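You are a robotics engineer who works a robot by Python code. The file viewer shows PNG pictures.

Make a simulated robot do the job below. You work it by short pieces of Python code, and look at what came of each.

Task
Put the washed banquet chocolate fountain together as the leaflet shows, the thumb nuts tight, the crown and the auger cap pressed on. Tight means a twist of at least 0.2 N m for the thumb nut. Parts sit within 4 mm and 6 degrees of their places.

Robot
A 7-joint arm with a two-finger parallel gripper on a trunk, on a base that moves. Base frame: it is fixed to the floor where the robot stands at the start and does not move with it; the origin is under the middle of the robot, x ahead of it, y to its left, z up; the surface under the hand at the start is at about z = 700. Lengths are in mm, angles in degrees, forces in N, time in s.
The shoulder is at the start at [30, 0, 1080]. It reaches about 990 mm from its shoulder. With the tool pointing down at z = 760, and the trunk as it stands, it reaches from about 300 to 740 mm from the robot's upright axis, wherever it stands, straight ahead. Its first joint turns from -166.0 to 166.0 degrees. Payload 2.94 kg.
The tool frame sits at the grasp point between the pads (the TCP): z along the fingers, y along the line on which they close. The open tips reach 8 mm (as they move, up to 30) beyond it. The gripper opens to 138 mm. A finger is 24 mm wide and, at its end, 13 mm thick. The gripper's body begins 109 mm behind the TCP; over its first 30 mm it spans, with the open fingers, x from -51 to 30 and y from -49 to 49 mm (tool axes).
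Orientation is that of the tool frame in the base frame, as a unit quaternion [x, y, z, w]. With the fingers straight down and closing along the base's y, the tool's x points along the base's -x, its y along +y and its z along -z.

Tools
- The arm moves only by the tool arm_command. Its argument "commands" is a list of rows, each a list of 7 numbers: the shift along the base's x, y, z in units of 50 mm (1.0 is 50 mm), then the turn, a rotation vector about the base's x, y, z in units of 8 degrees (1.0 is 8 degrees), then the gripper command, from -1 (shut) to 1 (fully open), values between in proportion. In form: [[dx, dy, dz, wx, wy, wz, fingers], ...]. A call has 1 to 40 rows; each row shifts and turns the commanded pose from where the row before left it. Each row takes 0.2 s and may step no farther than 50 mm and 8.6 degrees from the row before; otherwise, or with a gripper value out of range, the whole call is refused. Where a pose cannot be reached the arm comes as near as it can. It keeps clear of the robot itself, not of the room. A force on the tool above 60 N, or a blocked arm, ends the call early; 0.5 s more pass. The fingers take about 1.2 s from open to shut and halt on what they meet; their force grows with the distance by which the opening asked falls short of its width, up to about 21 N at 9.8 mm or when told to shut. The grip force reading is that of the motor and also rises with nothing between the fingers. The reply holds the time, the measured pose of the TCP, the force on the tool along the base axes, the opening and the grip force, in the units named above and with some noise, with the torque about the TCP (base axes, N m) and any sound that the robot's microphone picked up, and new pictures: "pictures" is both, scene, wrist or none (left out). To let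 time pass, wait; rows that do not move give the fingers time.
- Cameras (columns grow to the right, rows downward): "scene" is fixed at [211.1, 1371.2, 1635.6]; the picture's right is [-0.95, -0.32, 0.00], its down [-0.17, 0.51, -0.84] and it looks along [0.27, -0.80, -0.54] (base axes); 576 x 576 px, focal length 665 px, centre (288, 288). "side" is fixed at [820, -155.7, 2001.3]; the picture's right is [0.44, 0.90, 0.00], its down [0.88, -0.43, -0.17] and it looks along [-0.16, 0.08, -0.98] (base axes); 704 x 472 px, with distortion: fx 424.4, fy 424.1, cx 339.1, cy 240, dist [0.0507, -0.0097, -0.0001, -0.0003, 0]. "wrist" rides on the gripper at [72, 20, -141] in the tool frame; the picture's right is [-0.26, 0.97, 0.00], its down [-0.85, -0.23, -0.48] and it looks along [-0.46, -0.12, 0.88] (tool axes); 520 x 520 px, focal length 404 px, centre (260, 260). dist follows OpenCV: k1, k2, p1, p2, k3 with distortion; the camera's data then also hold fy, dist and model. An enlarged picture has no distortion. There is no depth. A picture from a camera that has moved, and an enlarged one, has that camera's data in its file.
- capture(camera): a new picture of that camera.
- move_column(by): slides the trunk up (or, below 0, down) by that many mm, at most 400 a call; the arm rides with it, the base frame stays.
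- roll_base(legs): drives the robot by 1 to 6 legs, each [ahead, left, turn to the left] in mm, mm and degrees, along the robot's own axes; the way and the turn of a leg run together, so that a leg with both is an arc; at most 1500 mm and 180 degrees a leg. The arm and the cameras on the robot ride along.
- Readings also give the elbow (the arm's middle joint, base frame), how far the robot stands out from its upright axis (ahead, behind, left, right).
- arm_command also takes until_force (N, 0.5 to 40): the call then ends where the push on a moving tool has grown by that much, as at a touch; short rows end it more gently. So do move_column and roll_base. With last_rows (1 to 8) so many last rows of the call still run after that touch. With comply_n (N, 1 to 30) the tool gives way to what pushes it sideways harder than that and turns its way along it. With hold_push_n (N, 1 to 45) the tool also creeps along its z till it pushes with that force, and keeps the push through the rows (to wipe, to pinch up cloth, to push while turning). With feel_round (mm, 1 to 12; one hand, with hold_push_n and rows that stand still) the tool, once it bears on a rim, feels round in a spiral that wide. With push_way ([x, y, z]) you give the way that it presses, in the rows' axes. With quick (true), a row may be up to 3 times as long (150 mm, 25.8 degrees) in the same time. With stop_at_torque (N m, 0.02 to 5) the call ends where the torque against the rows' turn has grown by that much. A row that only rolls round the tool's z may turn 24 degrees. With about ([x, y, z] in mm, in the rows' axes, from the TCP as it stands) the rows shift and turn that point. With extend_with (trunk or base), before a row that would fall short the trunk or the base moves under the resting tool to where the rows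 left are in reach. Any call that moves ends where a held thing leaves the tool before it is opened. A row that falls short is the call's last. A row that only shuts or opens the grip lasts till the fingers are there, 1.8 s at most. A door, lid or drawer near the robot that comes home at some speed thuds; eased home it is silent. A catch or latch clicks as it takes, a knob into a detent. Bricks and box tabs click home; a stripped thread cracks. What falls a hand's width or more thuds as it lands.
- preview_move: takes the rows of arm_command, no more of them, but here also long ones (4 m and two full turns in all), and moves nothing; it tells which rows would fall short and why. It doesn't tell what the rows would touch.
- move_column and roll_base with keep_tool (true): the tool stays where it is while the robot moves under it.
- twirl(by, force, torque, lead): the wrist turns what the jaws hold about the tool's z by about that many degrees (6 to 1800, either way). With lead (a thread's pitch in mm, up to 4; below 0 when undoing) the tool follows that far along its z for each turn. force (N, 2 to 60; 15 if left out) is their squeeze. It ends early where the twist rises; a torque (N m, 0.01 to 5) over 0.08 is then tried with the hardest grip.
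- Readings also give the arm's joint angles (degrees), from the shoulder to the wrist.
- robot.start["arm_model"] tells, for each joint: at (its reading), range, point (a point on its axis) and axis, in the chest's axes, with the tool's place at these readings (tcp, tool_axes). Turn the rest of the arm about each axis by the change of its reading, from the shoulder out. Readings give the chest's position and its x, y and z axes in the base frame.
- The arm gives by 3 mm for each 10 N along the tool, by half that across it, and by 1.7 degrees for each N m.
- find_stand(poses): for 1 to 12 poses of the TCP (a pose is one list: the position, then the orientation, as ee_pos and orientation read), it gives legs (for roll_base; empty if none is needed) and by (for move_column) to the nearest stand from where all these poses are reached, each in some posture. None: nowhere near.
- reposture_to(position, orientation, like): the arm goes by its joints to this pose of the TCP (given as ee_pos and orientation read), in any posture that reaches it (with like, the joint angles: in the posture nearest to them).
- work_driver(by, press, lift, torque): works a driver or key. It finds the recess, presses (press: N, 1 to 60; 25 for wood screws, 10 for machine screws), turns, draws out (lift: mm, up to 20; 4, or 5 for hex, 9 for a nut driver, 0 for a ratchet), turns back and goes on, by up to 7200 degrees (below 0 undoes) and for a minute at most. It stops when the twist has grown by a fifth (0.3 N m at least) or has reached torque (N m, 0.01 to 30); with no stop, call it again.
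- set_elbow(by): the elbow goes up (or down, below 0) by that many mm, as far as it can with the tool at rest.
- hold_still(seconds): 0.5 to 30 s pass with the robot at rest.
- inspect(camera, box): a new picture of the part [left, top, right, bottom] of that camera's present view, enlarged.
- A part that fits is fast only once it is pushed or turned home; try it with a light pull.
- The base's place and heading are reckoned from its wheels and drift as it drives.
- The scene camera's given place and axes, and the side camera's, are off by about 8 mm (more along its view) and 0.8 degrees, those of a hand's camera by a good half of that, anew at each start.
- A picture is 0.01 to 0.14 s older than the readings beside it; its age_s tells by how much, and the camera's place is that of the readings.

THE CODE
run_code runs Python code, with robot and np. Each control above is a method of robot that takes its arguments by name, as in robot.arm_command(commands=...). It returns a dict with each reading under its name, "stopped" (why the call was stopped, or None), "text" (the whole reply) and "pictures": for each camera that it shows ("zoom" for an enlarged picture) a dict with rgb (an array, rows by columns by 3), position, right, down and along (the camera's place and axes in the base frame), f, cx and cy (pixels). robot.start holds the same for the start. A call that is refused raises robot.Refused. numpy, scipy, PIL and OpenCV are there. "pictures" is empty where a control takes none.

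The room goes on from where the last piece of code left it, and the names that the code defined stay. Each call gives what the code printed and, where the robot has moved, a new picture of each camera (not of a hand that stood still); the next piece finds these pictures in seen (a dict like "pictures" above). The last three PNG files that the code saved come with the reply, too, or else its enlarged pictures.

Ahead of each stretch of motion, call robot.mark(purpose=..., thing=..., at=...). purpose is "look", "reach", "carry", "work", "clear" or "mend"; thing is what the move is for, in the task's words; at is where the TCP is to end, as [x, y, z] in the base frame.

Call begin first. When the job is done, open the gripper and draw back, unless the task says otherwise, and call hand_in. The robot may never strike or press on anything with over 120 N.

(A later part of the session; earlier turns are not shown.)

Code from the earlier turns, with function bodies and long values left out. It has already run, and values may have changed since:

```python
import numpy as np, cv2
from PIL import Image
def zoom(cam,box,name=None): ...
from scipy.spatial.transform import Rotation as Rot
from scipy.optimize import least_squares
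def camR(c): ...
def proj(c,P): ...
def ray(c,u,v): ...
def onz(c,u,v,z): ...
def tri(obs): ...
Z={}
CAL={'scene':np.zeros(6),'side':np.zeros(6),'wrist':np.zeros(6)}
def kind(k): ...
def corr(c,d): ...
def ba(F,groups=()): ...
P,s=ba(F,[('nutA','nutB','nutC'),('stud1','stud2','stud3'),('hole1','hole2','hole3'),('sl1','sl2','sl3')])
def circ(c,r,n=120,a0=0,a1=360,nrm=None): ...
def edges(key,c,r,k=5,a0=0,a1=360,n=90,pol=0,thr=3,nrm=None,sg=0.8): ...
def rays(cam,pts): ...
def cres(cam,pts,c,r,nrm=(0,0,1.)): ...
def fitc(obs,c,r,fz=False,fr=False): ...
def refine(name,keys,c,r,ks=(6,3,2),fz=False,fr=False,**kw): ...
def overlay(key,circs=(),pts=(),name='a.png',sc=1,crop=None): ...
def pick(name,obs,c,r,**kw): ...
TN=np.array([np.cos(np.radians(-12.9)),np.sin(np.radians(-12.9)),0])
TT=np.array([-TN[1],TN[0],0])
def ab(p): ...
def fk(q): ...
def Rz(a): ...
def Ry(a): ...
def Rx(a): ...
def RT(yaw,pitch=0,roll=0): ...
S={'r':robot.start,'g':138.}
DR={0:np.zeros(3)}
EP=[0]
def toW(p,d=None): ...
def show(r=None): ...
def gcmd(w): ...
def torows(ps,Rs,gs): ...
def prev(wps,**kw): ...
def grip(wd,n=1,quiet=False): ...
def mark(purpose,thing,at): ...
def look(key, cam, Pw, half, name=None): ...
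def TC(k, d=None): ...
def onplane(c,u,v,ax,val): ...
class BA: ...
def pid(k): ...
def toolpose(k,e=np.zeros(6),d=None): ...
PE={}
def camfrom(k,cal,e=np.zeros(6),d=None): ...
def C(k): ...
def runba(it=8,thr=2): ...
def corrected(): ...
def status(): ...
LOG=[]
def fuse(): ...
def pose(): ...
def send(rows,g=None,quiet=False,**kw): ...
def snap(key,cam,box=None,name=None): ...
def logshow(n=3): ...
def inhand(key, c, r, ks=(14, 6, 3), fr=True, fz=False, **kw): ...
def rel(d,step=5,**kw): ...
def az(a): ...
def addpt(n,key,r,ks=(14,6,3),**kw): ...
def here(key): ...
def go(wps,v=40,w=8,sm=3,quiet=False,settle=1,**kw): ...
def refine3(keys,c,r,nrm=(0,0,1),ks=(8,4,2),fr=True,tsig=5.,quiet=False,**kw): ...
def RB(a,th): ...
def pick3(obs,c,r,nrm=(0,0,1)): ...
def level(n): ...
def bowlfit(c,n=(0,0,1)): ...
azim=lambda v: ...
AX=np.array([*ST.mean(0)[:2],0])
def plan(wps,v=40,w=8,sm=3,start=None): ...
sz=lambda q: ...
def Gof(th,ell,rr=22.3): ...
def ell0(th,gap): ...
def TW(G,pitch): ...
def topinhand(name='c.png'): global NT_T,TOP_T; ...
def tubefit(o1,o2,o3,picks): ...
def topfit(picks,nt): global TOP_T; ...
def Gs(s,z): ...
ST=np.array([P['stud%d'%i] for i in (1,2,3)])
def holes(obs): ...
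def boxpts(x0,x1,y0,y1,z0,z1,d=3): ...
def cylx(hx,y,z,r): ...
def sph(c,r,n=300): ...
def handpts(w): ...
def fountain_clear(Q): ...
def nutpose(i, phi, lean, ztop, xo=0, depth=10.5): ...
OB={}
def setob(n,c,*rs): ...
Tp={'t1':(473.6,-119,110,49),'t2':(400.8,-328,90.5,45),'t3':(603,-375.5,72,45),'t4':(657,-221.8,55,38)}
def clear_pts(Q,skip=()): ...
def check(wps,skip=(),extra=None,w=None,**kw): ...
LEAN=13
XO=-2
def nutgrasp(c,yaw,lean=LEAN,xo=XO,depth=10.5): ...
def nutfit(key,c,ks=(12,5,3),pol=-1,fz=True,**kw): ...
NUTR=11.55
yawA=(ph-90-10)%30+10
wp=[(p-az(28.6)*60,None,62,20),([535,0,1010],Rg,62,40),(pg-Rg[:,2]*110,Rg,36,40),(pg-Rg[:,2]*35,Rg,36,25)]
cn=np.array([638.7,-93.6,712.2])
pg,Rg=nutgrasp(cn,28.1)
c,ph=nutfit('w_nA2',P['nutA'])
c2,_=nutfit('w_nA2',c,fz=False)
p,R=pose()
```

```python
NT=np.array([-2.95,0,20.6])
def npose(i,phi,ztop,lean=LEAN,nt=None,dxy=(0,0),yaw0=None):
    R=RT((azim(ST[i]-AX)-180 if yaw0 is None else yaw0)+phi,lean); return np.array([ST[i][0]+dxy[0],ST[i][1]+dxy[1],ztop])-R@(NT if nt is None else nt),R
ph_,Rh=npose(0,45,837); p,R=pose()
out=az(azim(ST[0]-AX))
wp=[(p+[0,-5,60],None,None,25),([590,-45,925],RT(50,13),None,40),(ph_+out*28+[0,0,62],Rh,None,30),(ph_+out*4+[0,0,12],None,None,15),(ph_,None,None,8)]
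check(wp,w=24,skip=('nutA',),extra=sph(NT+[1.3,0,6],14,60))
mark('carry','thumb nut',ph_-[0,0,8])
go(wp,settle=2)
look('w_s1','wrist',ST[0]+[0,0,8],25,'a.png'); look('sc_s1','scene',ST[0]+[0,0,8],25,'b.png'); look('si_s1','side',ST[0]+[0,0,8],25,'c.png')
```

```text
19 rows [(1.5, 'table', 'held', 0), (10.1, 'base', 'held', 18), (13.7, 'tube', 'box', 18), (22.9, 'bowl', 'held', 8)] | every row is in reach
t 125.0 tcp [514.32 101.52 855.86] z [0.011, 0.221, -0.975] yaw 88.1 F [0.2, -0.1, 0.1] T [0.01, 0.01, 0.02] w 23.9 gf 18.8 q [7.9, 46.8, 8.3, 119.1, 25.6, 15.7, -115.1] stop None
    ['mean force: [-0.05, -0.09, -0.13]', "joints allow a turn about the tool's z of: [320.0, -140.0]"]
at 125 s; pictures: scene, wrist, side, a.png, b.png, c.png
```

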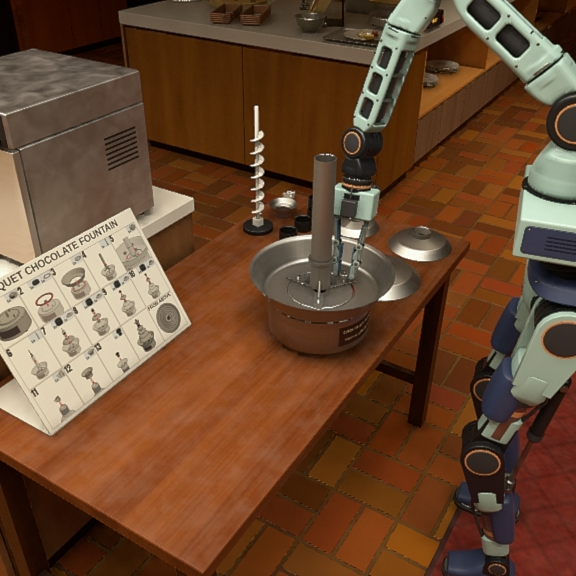

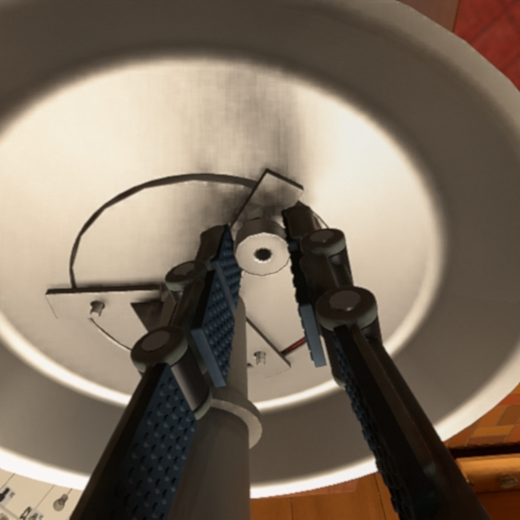

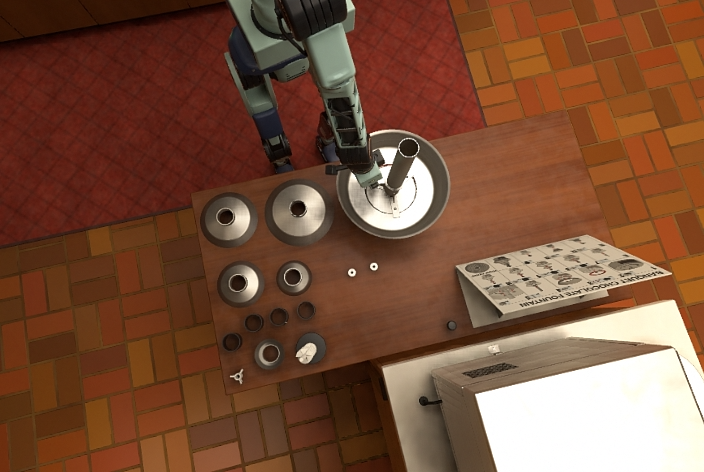

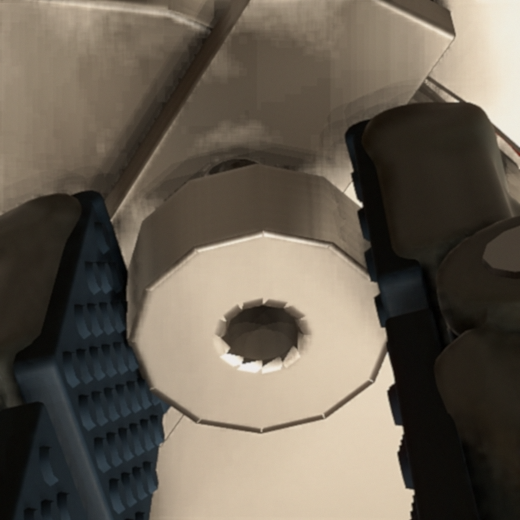

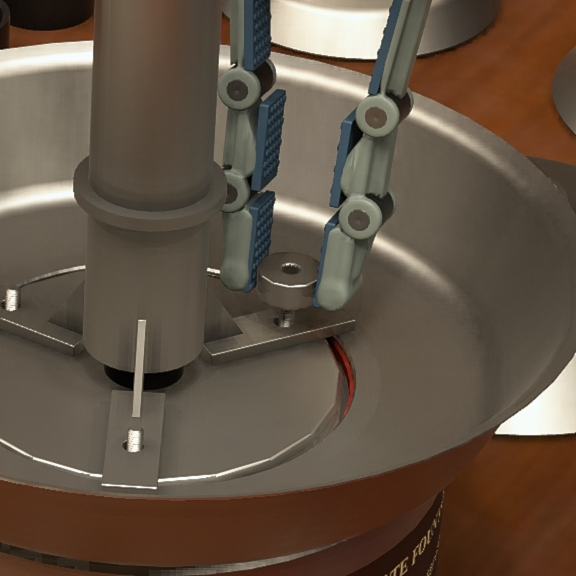

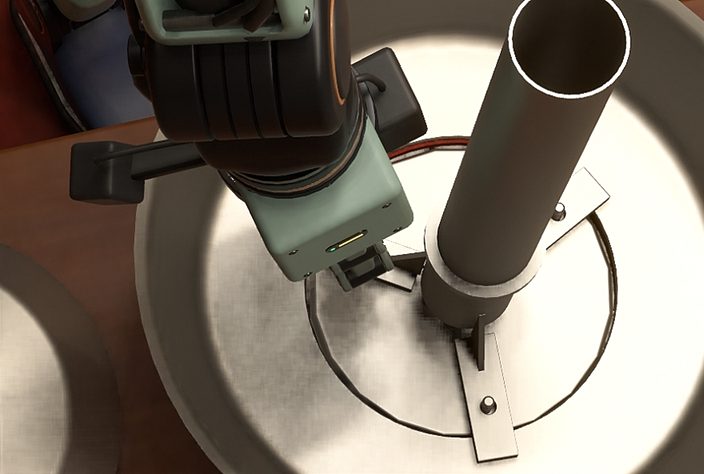

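```python
look('w_s2','wrist',ST[1],14); look('w_s3','wrist',ST[2],14)
Image.fromarray(np.hstack([overlay('w_s2',[(ST[1],3),(ST[1]-[0,0,1],3)],pts=[ST[1]],name=None),overlay('w_s3',[(ST[2],3)],pts=[ST[2]],name=None)])).save('a.png')
p,R=pose(); nw=p+R@NT
c,ph=nutfit('w_s1',nw,ks=(5,3),pol=0,fz=False); print(R.T@(c-p))
overlay('sc_s1',[(nw,11.7),(nw-[0,0,12],12)],pts=[nw,ST[0]],name='b.png',sc=3,crop=(200,200,400,380))
```

```text
nut [514.11 106.88 839.22] flats at 28.1 r 11.48 med 0.041 151
[-1.53  0.45 17.41]
at 125 s; pictures: a.png, b.png
```

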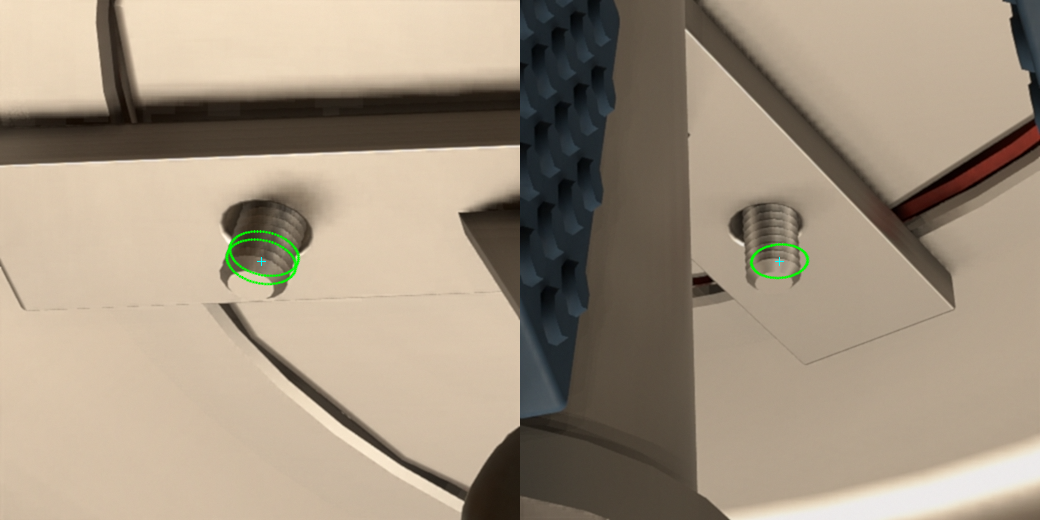

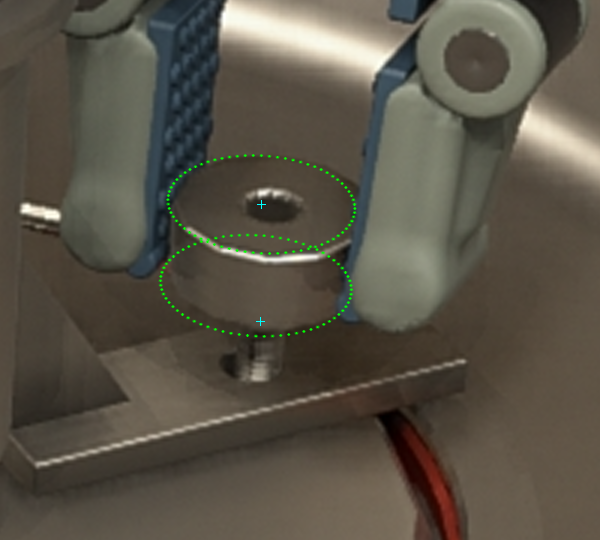

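```python
def locate(wobs,fobs=(),sig=2.0,quiet=False):
    # wobs: (wrist picture, world point,u,v); fobs: (fixed picture, tool point,u,v)
    key=(list(wobs)+list(fobs))[0][0]
    def f(e):
        r=list(e/np.r_[[sig]*3,[.12]*3])
        for k,X,u,v in wobs:
            cam=camfrom(k,CAL['wrist'],e); s=max(0.12*cam['f']/np.linalg.norm(X-cam['position']),.6); r+=list((proj(cam,X)[0]-[u,v])/s)
        for k,X,u,v in fobs:
            p,R=toolpose(k,e); r+=list((proj(C(k),p+R@np.array(X))[0]-[u,v])/0.7)
        return np.array(r)
    s=least_squares(f,np.zeros(6)); PE[pid(key)]=s.x
    if not quiet: print('pose error',s.x,'res',s.fun[6:],'sd',np.sqrt(np.diag(np.linalg.inv(s.jac.T@s.jac)))[:3])
    return toolpose(key,s.x)
p,R=locate([('w_s2',ST[1],249,284),('w_s3',ST[2],251,283)])
print(p+R@NT-ST[0])
p,R=locate([('w_s2',ST[1],249,284),('w_s3',ST[2],251,283)],[('sc_s1',NT,291,268.3)])
print(p+R@NT-ST[0]); logshow(4)
overlay('w_s1',[(p+R@NT,11.7),(p+R@NT-[0,0,12],12.2),([ST[0][0],ST[0][1],810.5],3)],name='a.png')
```

```text
pose error [-1.19 -0.76 -1.78 -0.05 -0.03  0.05] res [-0.07  0.29  0.1  -0.36] sd [0.28 0.28 0.32]
[-0.59  0.36 16.22]
pose error [-1.33 -1.19 -1.13 -0.15  0.07  0.08] res [ 1.35  0.41 -0.99 -0.78  0.46  1.94] sd [0.2  0.22 0.21]
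[-0.77 -0.1  16.87]
118.6 cmd [ 549.29 -145.04  594.18] ee [ 74.91  43.14 169.92] cam [ 73.07  41.32 169.15] fk [ 73.06  42.23 169.95] rot [-0.07  0.47  0.25] [0.01 0.39 0.09] [-0.02  0.41  0.26]
119.9 cmd [ 556.57 -140.92  562.69] ee [ 74.43  43.12 170.01] cam [ 74.71  40.91 169.85] fk [ 73.96  43.19 169.76] rot [ 0.13 -0.04  0.37] [0.18 0.12 0.22] [0.09 0.06 0.23]
120.7 cmd [ 556.57 -140.92  562.69] ee [ 74.43  43.12 169.91] cam [ 74.63  40.89 169.76] fk [ 73.91  43.19 169.81] rot [ 0.13 -0.04  0.37] [0.18 0.11 0.21] [0.09 0.06 0.23]
125.0 cmd [438.33  56.68 686.58] ee [ 74.27  43.42 170.22] cam [ 75.52  44.12 168.79] fk [ 74.6   43.3  168.84] rot [-0.14 -0.15 -0.05] [-0.19  0.06 -0.21] [-0.23 -0.1  -0.16]
at 125 s; pictures: a.png
```

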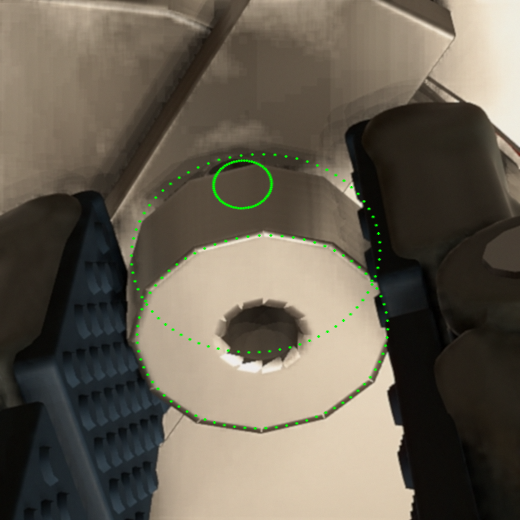

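```python
rel([0.7,-0.1,-3],step=3,quiet=True)
rel([0,0,-9],step=1.5,until_force=3)
def nutstate(i,name=True):
    o=[j for j in range(3) if j!=i]
    look('w_s1','wrist',ST[i]+[0,0,6],25,'a.png' if name else None); look('sc_s1','scene',ST[i]+[0,0,8],25); 
    look('w_s2','wrist',ST[o[0]],14); look('w_s3','wrist',ST[o[1]],14)
    Image.fromarray(np.hstack([Z['w_s2']['rgb'],Z['w_s3']['rgb']])).save('b.png')
    overlay('sc_s1',name='c.png',sc=3,crop=(188,200,388,380))
nutstate(0)
```

```text
t 127.1 tcp [514.49 100.97 849.52] z [0.011, 0.221, -0.975] yaw 88.1 F [-0.8, -0.1, -0.8] T [0.01, -0.05, -0.01] w 23.2 gf 17.4 q [7.3, 47.7, 7.6, 118.7, 27.9, 15.4, -117.4] stop stopped in row 4: the force on the tool changed by as much as was asked; the commanded pose now lies on the row's line, as far along as the tool got
    ["joints allow a turn about the tool's z of: [320.0, -140.0]", "stopped in row 4: the force on the tool changed by as much as was asked; the commanded pose now lies on the row's line, as far along as the tool got"]
at 127 s; pictures: scene, wrist, side, a.png, b.png, c.png
```

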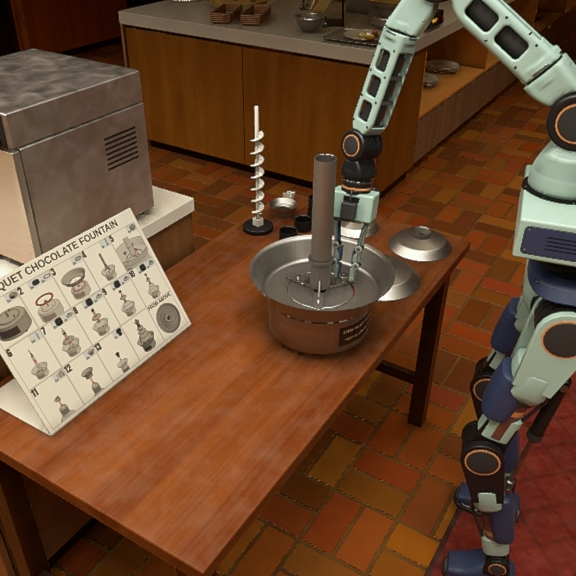

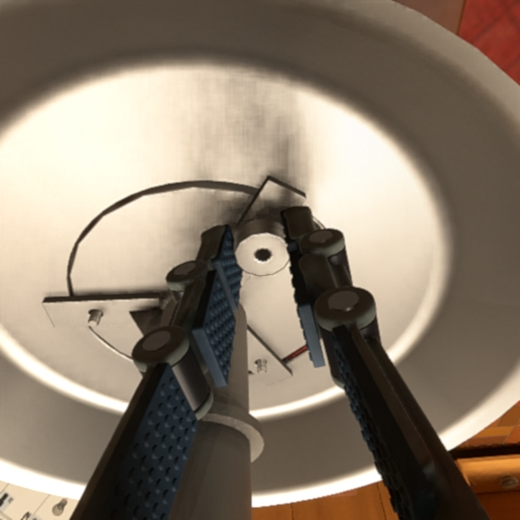

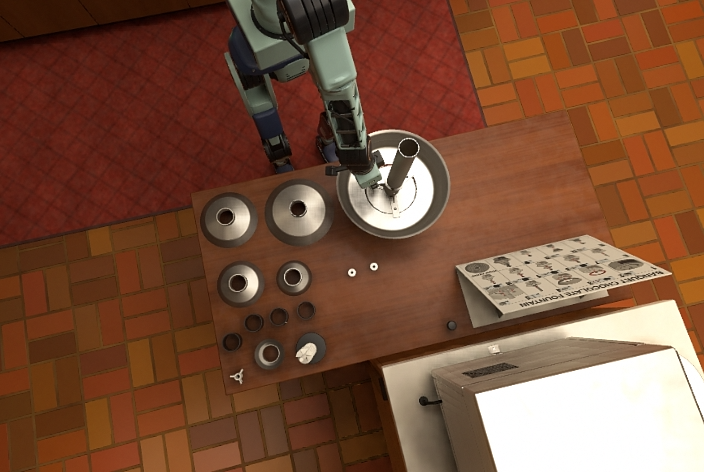

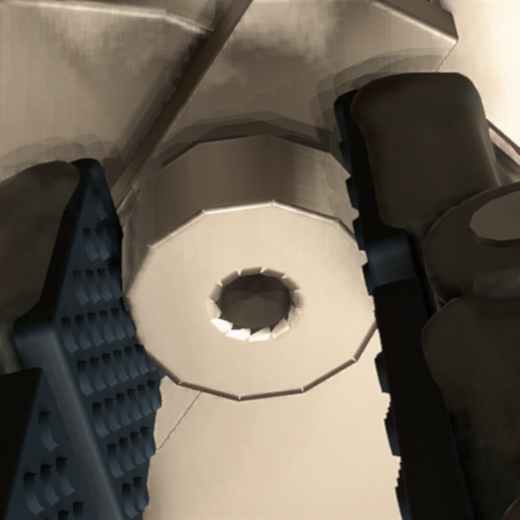

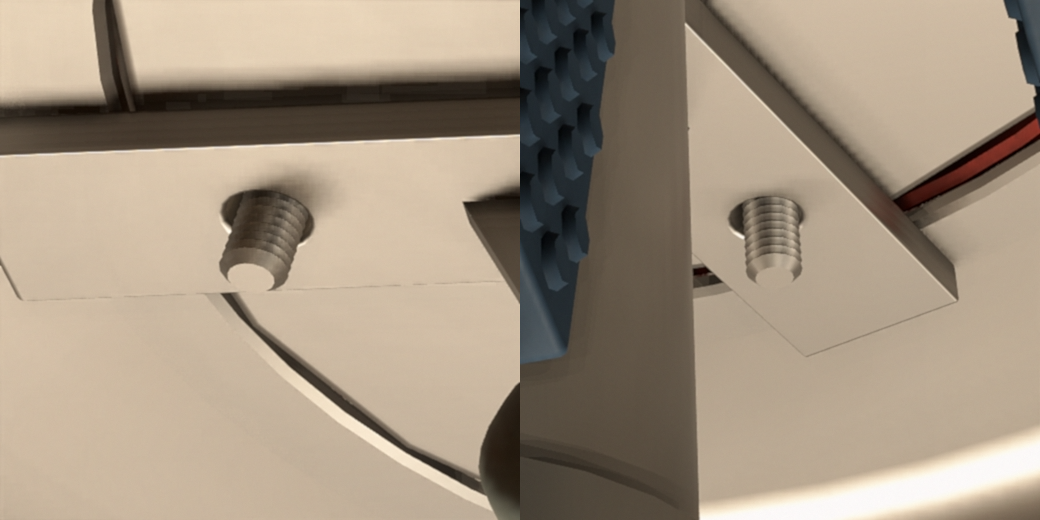

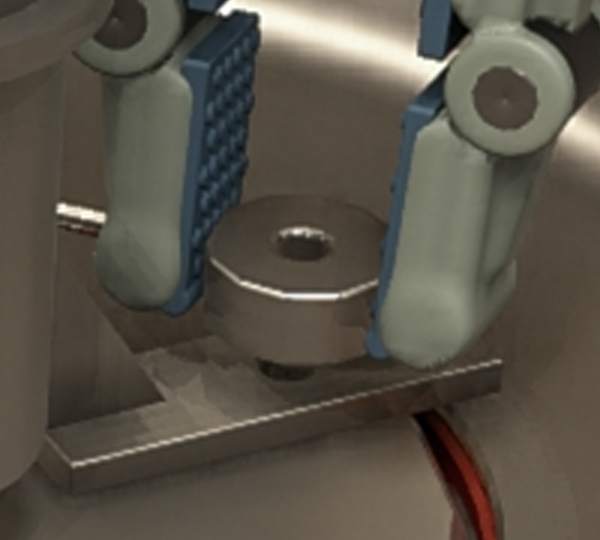

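```python
p,R=locate([('w_s2',ST[1],251,277),('w_s3',ST[2],254,279)])
c,ph=nutfit('w_s1',p+R@NT,ks=(8,5,3),pol=0,fz=False)
cc,rr,nn=refine3([('w_s1',{})],c,4.4,(0,0,1),ks=(3,2),fr=False,tsig=.1)
print('nut-stud',c-ST[0],'in tool',R.T@(c-p))
X,e=tri([(C('w_s1'),*proj(C('w_s1'),c)[0]),(C('sc_s1'),188+304/3,200+244/3)]); print(X-ST[0],e,R.T@(X-p))
overlay('w_s1',[(X,11.7),(X-[0,0,10.3],12.2)],name='a.png')
```

```text
pose error [-0.89 -0.57 -1.42 -0.06 -0.04  0.05] res [-0.08  0.31  0.1  -0.37] sd [0.27 0.28 0.32]
nut [513.29 105.14 832.43] flats at 20.8 r 11.60 med 0.027 130
circle [561.74 317.01 575.42] r 12.93 tilt [-0.01  0.  ] med 0.26 [70]
nut-stud [-0.76 -2.68 14.02] in tool [-1.16  0.53 16.32]
[-0.24 -0.47 11.36] [0. 0.] [-2.73  0.1  19.41]
at 127 s; pictures: a.png
```

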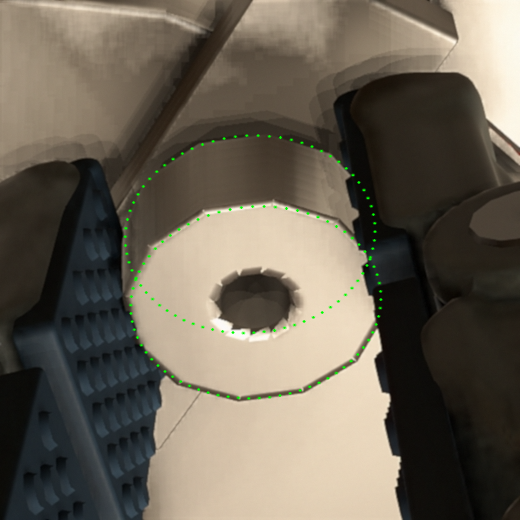

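```python
NT=R.T@(X-p)
def arc(ang,n,dz=0,g=None,v=None,dxy=(0,0),ease=True):
    # rows that turn the tool about the upright axis through the tool point NT
    if v is None: v=pose()[1]@NT
    g=S['g'] if g is None else g
    s=np.linspace(0,1,n+1)
    if ease and n>3:
        w=np.ones(n); w[0]=w[-1]=.55; s=np.r_[0,np.cumsum(w)/w.sum()]
    ps=[v-Rz(ang*t)@v+[dxy[0]*t,dxy[1]*t,dz*t] for t in s]; Rs=[Rz(ang*t) for t in s]
    return torows(ps,Rs,[g]*(n+1)),Rz(ang)@v
mark('work','thumb nut',pose()[0])
rel([0.25,0.45,-1.5],step=2)
rows,_=arc(-90,12,dz=-0.5); r=send(rows+[[0]*6+[gcmd(14)]]*2,stop_at_torque=0.15)
nutstate(0)
```

```text
t 127.3 tcp [514.24 101.1  849.37] z [0.01, 0.221, -0.975] yaw 88.1 F [0.0, 0.9, 3.4] T [0.03, -0.04, 0.01] w 23.2 gf 17.4 q [7.4, 47.8, 7.7, 118.7, 27.9, 15.4, -117.4] stop None
    ["joints allow a turn about the tool's z of: [330.0, -140.0]"]
t 130.2 tcp [507.24 108.85 849.47] z [0.22, -0.011, -0.975] yaw -1.4 F [-1.1, -0.8, -0.2] T [0.0, -0.01, 0.01] w 23.2 gf 17.7 q [15.1, 49.6, 28.0, 129.2, 69.1, -23.5, -67.1] stop None
    ['mean force: [-1.52, -0.24, 0.31]', "joints allow a turn about the tool's z of: [280.0, -300.0]"]
at 130 s; pictures: scene, wrist, side, a.png, b.png, c.png
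```

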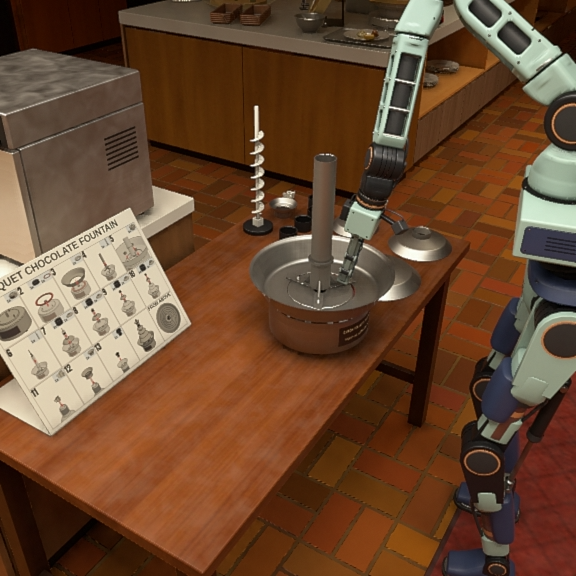

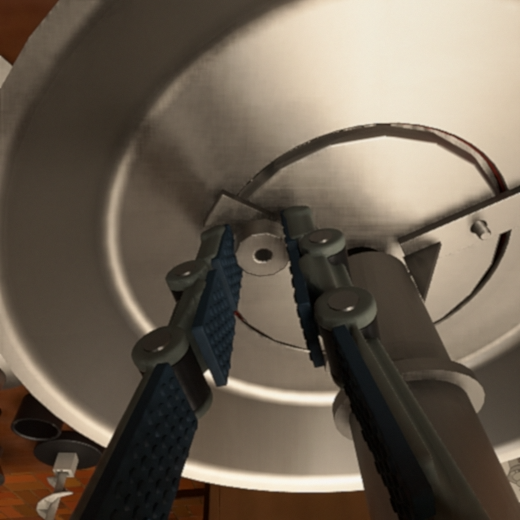

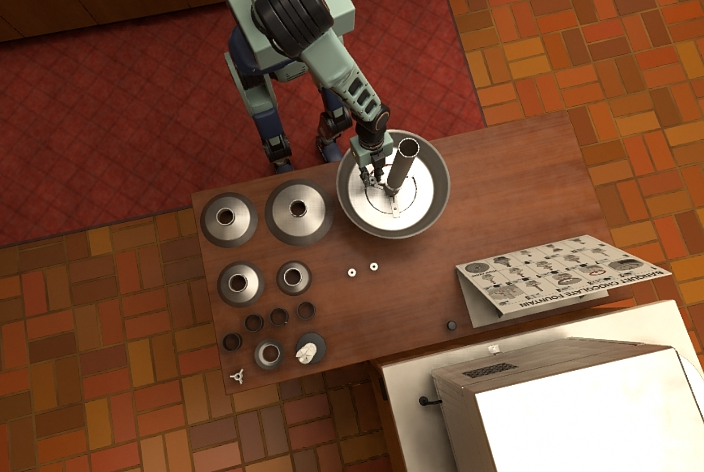

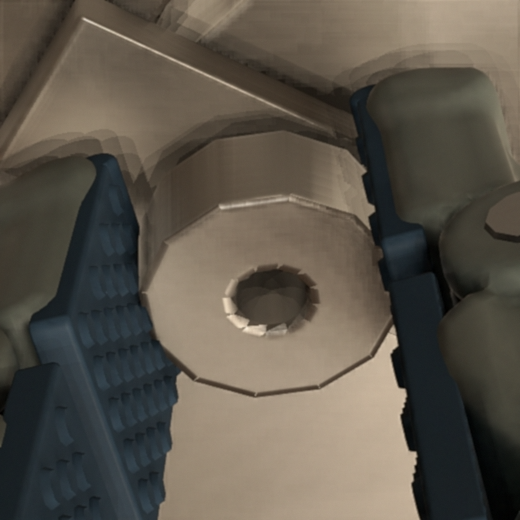

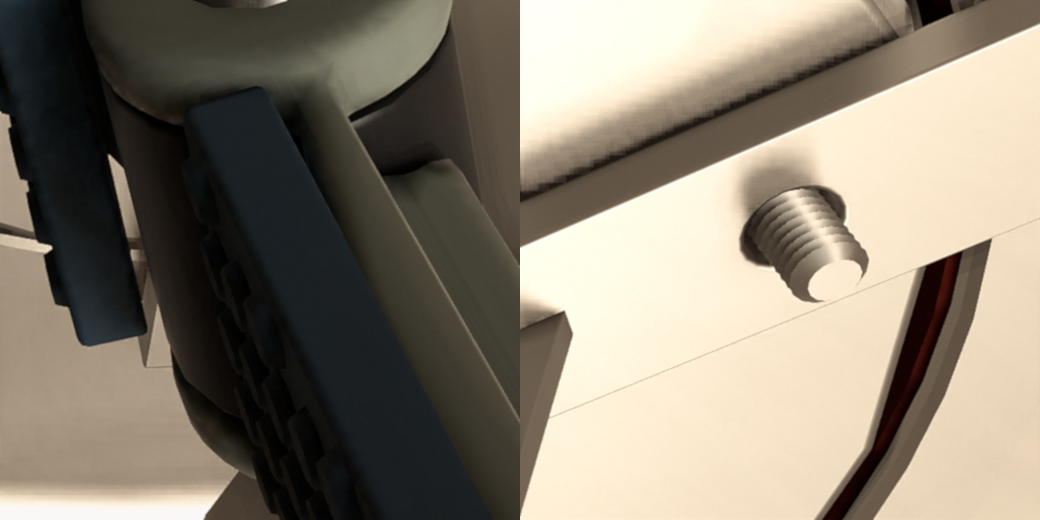

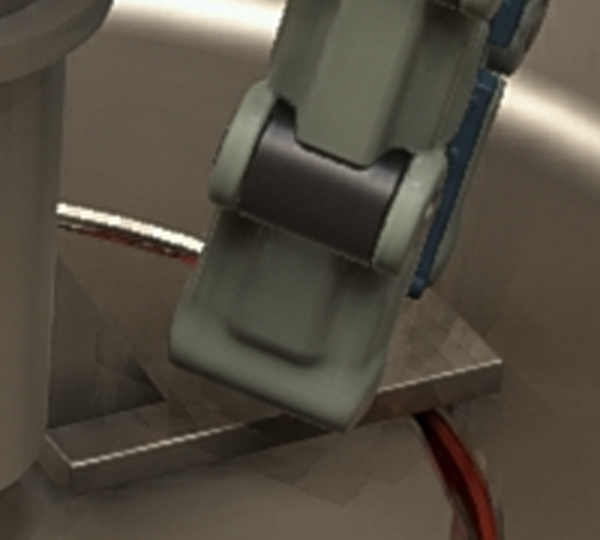

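```python
p,R=locate([('w_s3',ST[2],315,281)])
c,ph=nutfit('w_s1',p+R@NT,ks=(8,5,3),pol=0,fz=True); print(c-ST[0],R.T@(c-p)); logshow(3)
still=lambda n=2:[[0,0,0,0,0,0,gcmd(S['g'])]]*n
r=send([[0,0,2/50,0,0,0,gcmd(14)]]+still(3))
```

```text
pose error [-1.18 -0.7  -1.51 -0.01  0.01  0.01] res [-0.03 -0.04] sd [1.32 0.72 1.35]
nut [513.21 108.06 829.63] flats at 21.6 r 11.64 med 0.058 132
[-0.83  0.24 11.21] [-2.94  0.2  19.45]
127.1 cmd [439.03  56.58 674.58] ee [ 74.47  43.32 175.82] cam [ 74.1   42.82 174.2 ] fk [ 74.21  43.35 174.8 ] rot [-0.14 -0.13 -0.22] [-0.23  0.09 -0.24] [-0.23 -0.1  -0.11]
127.3 cmd [439.28  57.03 673.08] ee [ 74.22  42.87 177.32] cam [ 73.79  42.39 175.73] fk [ 73.27  43.23 175.83] rot [-0.14 -0.13 -0.22] [-0.21  0.07 -0.24] [-0.14 -0.02 -0.14]
130.2 cmd [432.5   64.19 672.58] ee [ 73.8   43.11 177.42] cam [ 72.99  42.96 176.81] fk [ 73.8   44.2  176.43] rot [-0.28  0.24  0.37] [-0.11  0.21  0.15] [-0.15  0.32  0.34]
t 131.1 tcp [507.31 108.68 849.59] z [0.22, -0.011, -0.975] yaw -1.4 F [-1.1, 0.1, -3.2] T [0.0, -0.01, 0.03] w 23.2 gf 17.0 q [15.1, 49.5, 28.0, 129.3, 69.0, -23.6, -67.0] stop None
    ['mean force: [-1.59, -0.2, -3.03]', "joints allow a turn about the tool's z of: [280.0, -300.0]"]
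at 131 s; pictures: scene, wrist, side
```

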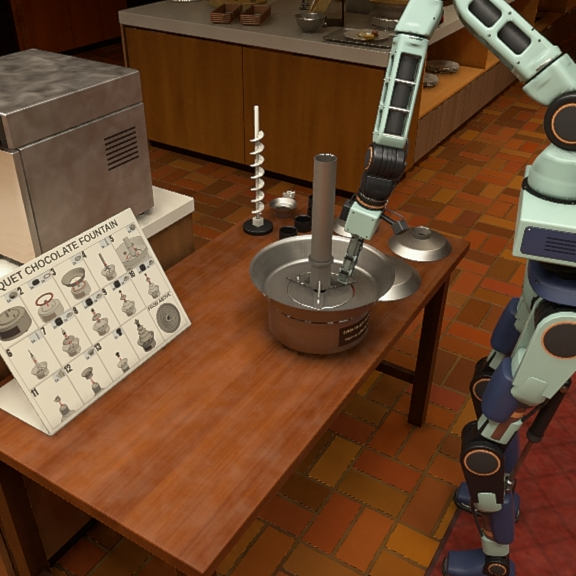

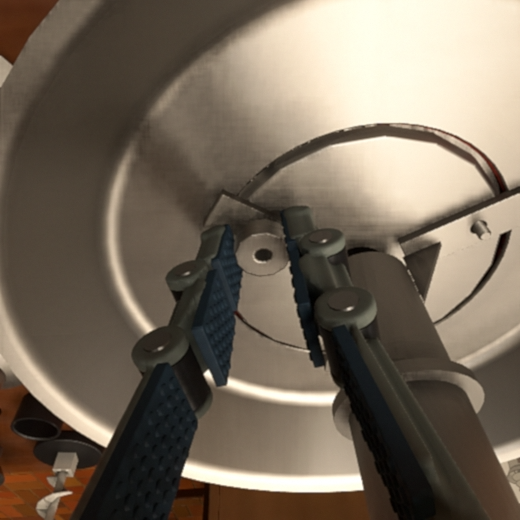

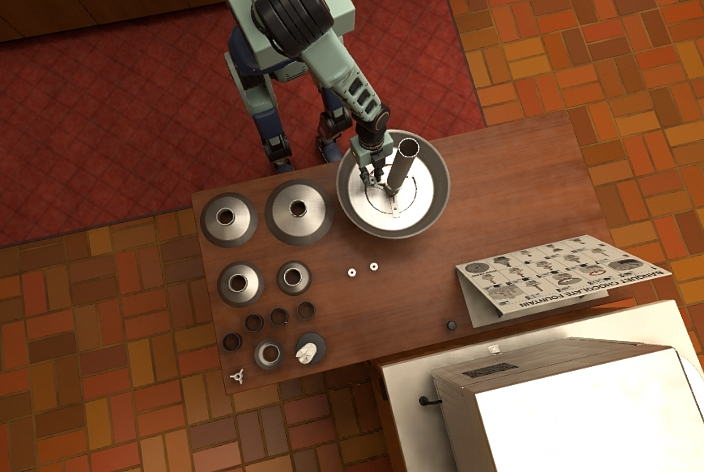

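```python
rel([-0.3,0,-2],step=3,quiet=True)
VE=pose()[1]@NT    # from the TCP to the nut at the end of a stroke
def stroke(dz=0.25,nb=12,nf=12,ang=90,wo=32,wc=14,tq=0.15,drop=0,quiet=False,q=False):
    global VE
    back,v=arc(ang,nb,dz=-drop,g=wo,v=VE)
    r0=send([[0]*6+[gcmd(wo)]]+back+[[0]*6+[gcmd(wo)]],wo,quiet=True,**({'quick':True} if nb<12 else {}))
    if r0['stopped']: show(); return r0
    fw,_=arc(-ang,nf,dz=-dz,g=wc,v=v)
    r1=send([[0]*6+[gcmd(wc)]],wc,quiet=True)
    r=send(fw,wc,quiet=True,stop_at_torque=tq,**({'quick':True} if nf<12 else {}))
    print('t',r['time'],'back F',r0['contact_force'],'q6',r0['joint angles'][5],'| grip F',r1['contact_force'],'T',r1['torque'][2],'w',r1['gripper_width'],'| end F',r['contact_force'],'T',r['torque'][2],'w',r['gripper_width'],'z',r['ee_pos'][2],'q',r['joint angles'][4:],r['stopped'] or '')
    return r
for k in range(3):
    r=stroke()
    if r['stopped']: break
nutstate(0)
```

```text
t 138.6 back F [0.2, -0.2, 0.1] q6 15.9 | grip F [1.1, 0.5, -1.3] T 0.03 w 23.0 | end F [-1.3, -1.1, -0.2] T 0.0 w 23.0 z 848.4 q [68.5, -23.8, -66.6] 
t 145.1 back F [0.1, -0.3, 0.2] q6 16.2 | grip F [-0.8, -0.3, 0.4] T 0.02 w 23.1 | end F [1.2, 0.8, -0.1] T 0.03 w 23.1 z 848.0 q [68.6, -24.7, -67.0] 
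t 152.3 back F [0.7, -0.1, -0.6] q6 16.0 | grip F [0.6, -0.9, 0.3] T -0.04 w 23.3 | end F [0.8, -1.0, 1.1] T -0.02 w 23.3 z 848.0 q [69.2, -25.1, -67.9]
at 152 s; pictures: scene, wrist, side, a.png, b.png, c.png
```

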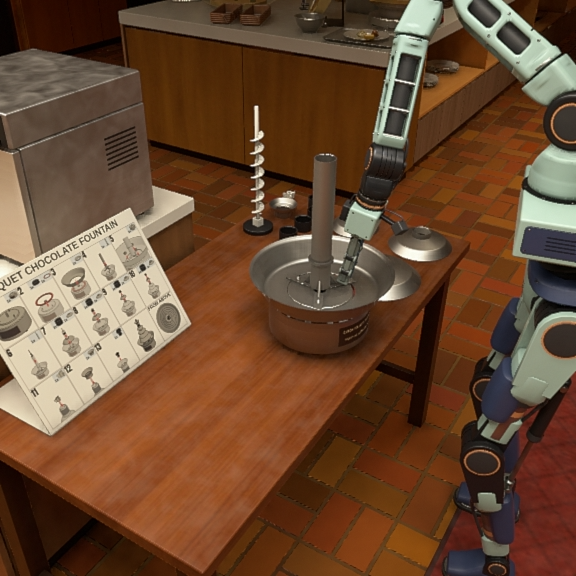

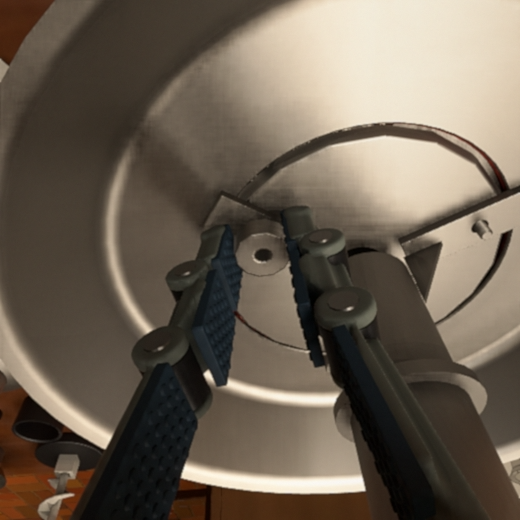

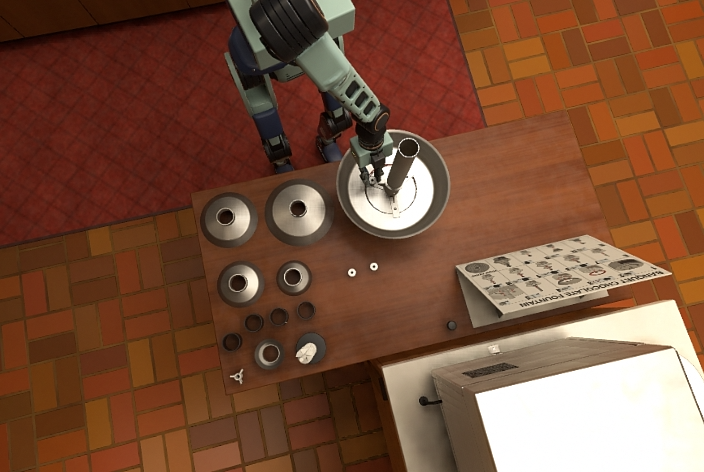

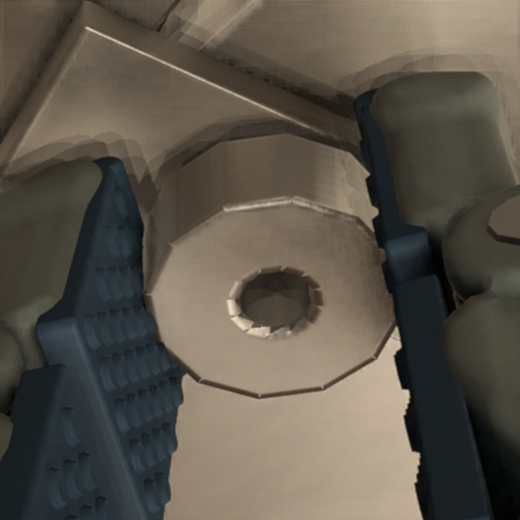

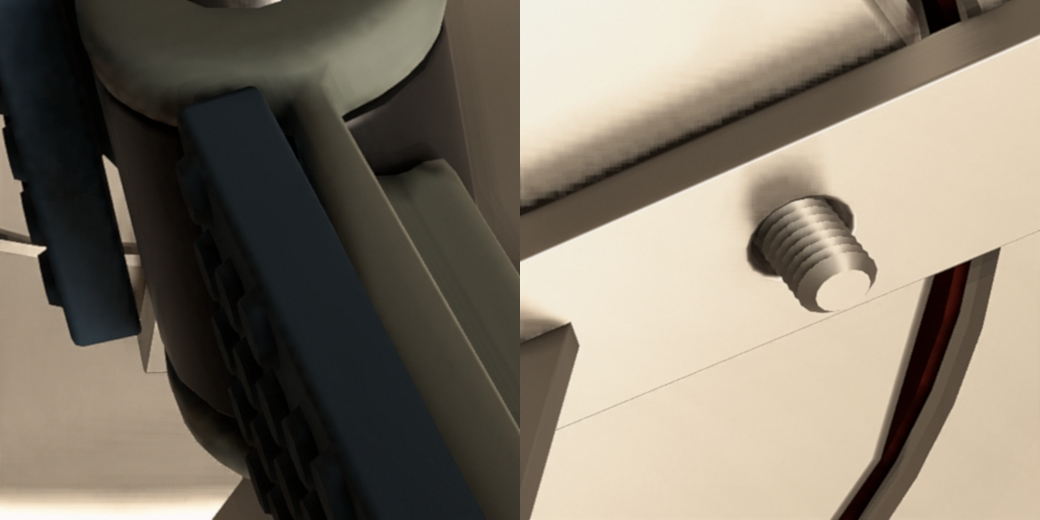

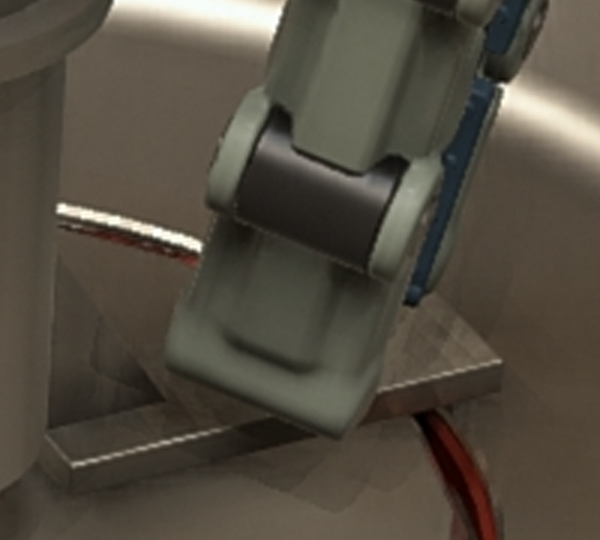

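```python
for k in range(6):
    r=stroke(nb=7,nf=7,wo=31,wc=18,tq=0.12)
    if r['stopped']: break
nutstate(0)
def nutheight(i,key='w_s1'):
    # the nut's top lies on the stud's axis: height from where its centre is seen
    p,R=toolpose(key,PE.get(pid(key),np.zeros(6)))
    c,ph=nutfit(key,p+R@NT,ks=(8,5,3),pol=0,fz=True); cam=C(key); d=c-cam['position']
    t=((ST[i]-cam['position'])[:2]@d[:2])/(d[:2]@d[:2]); X=cam['position']+t*d; print('nut top - stud top',X-ST[i],'in tool',R.T@(X-p)); return X
```

```text
t 157.5 back F [0.2, 0.1, -0.3] q6 16.2 | grip F [-0.8, 0.0, -0.6] T -0.02 w 23.1 | end F [-1.9, -0.7, -3.8] T 0.0 w 23.1 z 847.9 q [69.3, -26.1, -68.7] 
t 162.9 back F [0.5, 0.2, 0.9] q6 16.8 | grip F [-1.1, 0.6, -0.1] T 0.03 w 23.0 | end F [-0.2, 0.4, -0.2] T 0.06 w 23.0 z 848.9 q [68.8, -27.8, -68.6] 
t 168.1 back F [-0.1, -0.6, 0.1] q6 17.1 | grip F [-0.6, -0.2, -0.2] T 0.03 w 23.0 | end F [-0.9, -1.0, -0.3] T -0.03 w 23.0 z 848.4 q [69.8, -28.2, -70.4] 
t 173.2 back F [0.0, -0.8, 0.3] q6 18.1 | grip F [-1.4, 1.2, -0.3] T -0.03 w 23.1 | end F [-0.7, 0.2, 0.4] T 0.01 w 23.1 z 847.8 q [69.7, -30.1, -70.9] 
t 177.7 back F [-0.1, -0.6, -0.1] q6 19.3 | grip F [0.5, -0.2, 0.1] T -0.03 w 23.0 | end F [-2.5, -2.0, 0.9] T -0.02 w 23.0 z 848.6 q [70.4, -32.5, -72.9] 
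t 182.7 back F [0.4, 0.0, 0.4] q6 20.0 | grip F [-1.2, 0.4, -0.4] T 0.04 w 23.0 | end F [1.2, -2.1, -0.5] T 0.01 w 23.0 z 849.2 q [70.8, -33.5, -73.8]
at 183 s; pictures: scene, wrist, side, a.png, b.png, c.png
```

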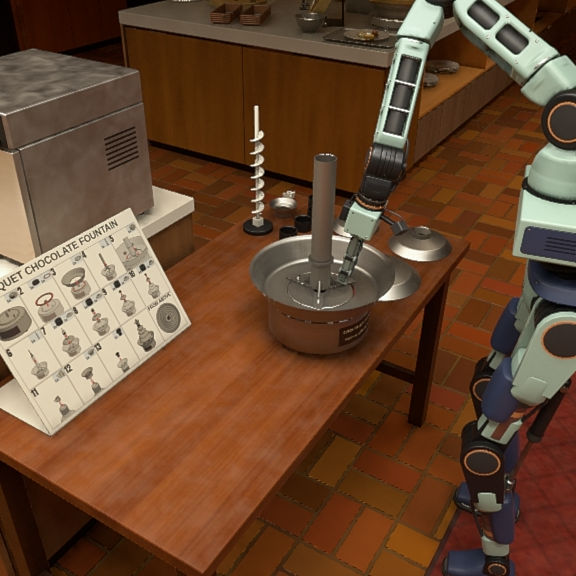

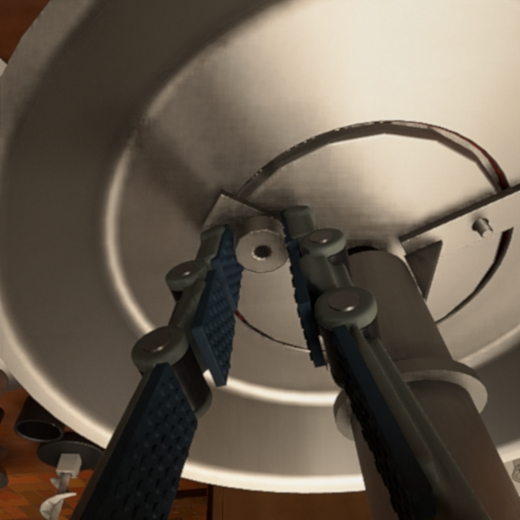

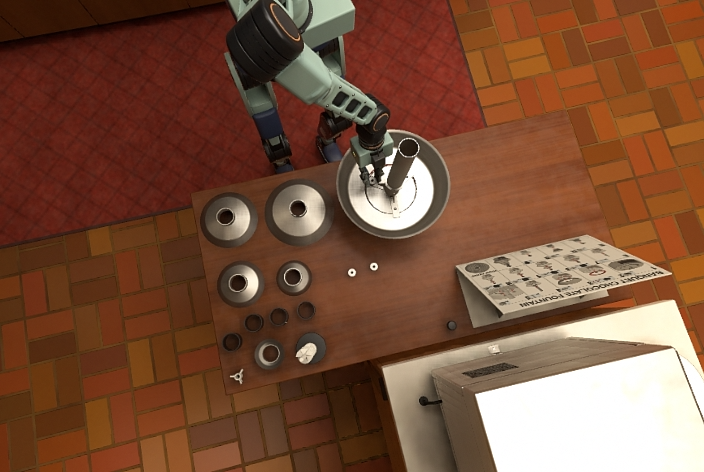

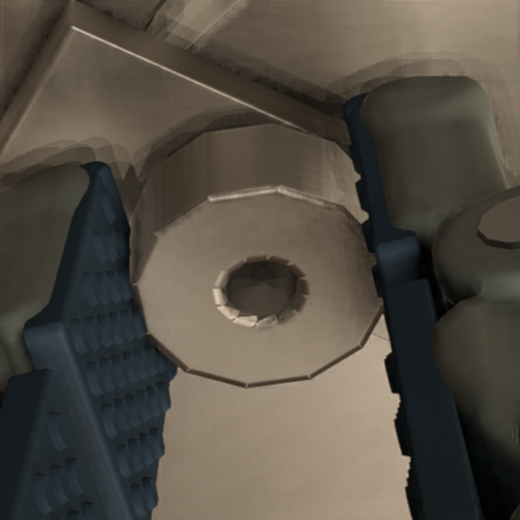

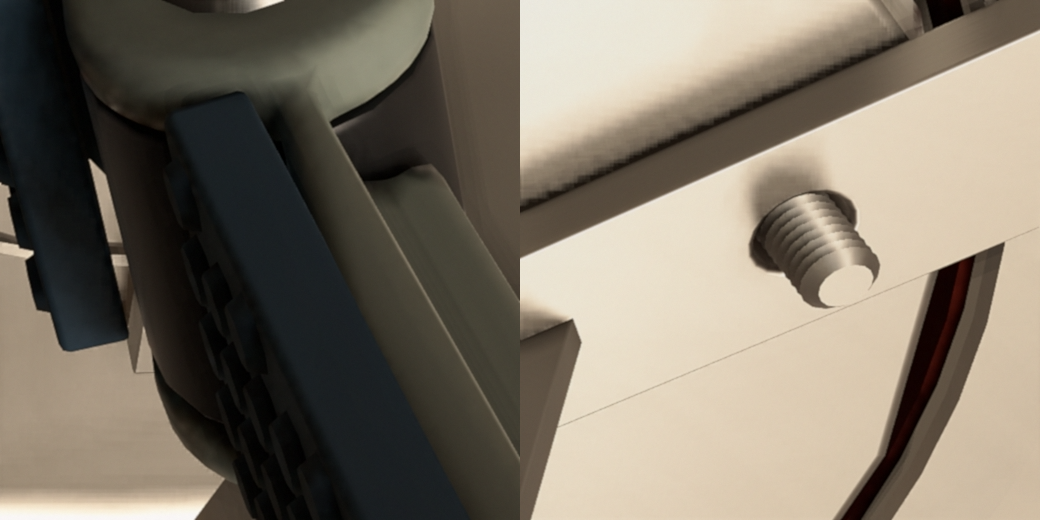

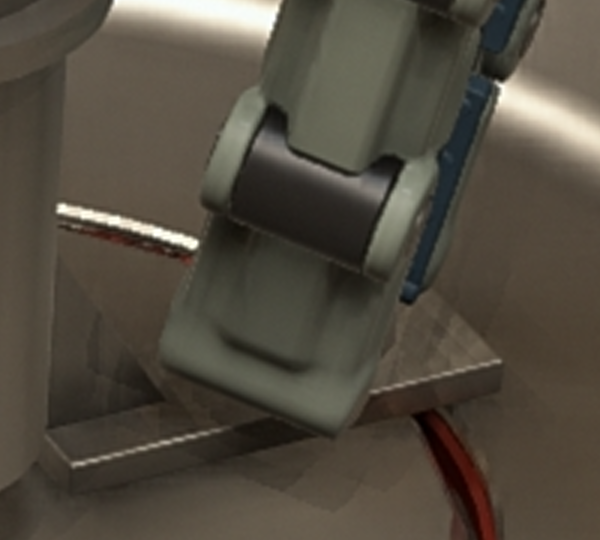

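```python
p,R=locate([('w_s3',ST[2],326,286)],sig=1.2); X=nutheight(0); print(p,S['r']['elbow'],S['r']['joint angles']); logshow(3)
for l in LOG[-6:]: print(l['t'],l['ee'],l['cam'],l['fk'])
```

```text
pose error [-1.42  0.02 -1.37 -0.02  0.02  0.02] res [-0.03 -0.14] sd [0.81 0.45 0.83]
nut [511.91 107.83 829.21] flats at 14.8 r 11.58 med 0.099 91
nut top - stud top [-0.11 -0.46  8.3 ] in tool [-2.68 -0.23 21.95]
[506.51 107.96 847.53] [396.5, -70.0, 1409.8] [25.6, 55.4, 39.5, 129.1, 70.8, -33.5, -73.8]
131.6 cmd [432.2   64.19 672.58] ee [ 74.    43.11 177.42] cam [ 73.23  42.93 176.73] fk [ 74.45  43.72 176.52] rot [-0.41  0.24  0.47] [-0.17  0.16  0.21] [-0.29  0.23  0.35]
152.3 cmd [432.2   64.19 671.83] ee [ 75.4   44.51 176.17] cam [ 74.23  42.18 176.98] fk [ 74.37  43.86 177.54] rot [-0.12  0.23 -0.07] [-0.01  0.24 -0.13] [-0.06  0.24  0.09]
182.7 cmd [432.2   64.19 670.33] ee [ 75.1   43.51 178.87] cam [ 73.35  42.7  178.51] fk [ 75.12  41.32 178.35] rot [-0.09  0.35 -0.3 ] [-0.06  0.17 -0.39] [-0.26  0.24 -0.23]
127.3 [513.5  99.9 850.4] [513.07  99.43 848.81] [512.55 100.27 848.91]
130.2 [506.3 107.3 850. ] [505.49 107.15 849.39] [506.3  108.38 849.01]
131.1 [506.3 107.3 850. ] [505.51 107.13 849.41] [506.5  107.91 849.36]
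131.6 [506.2 107.3 850. ] [505.43 107.12 849.31] [506.65 107.91 849.1 ]
152.3 [507.6 108.7 848. ] [506.43 106.37 848.8 ] [506.57 108.05 849.37]
182.7 [507.3 107.7 849.2] [505.55 106.89 848.84] [507.32 105.51 848.68]
at 183 s; pictures: none, as the robot has not moved
```

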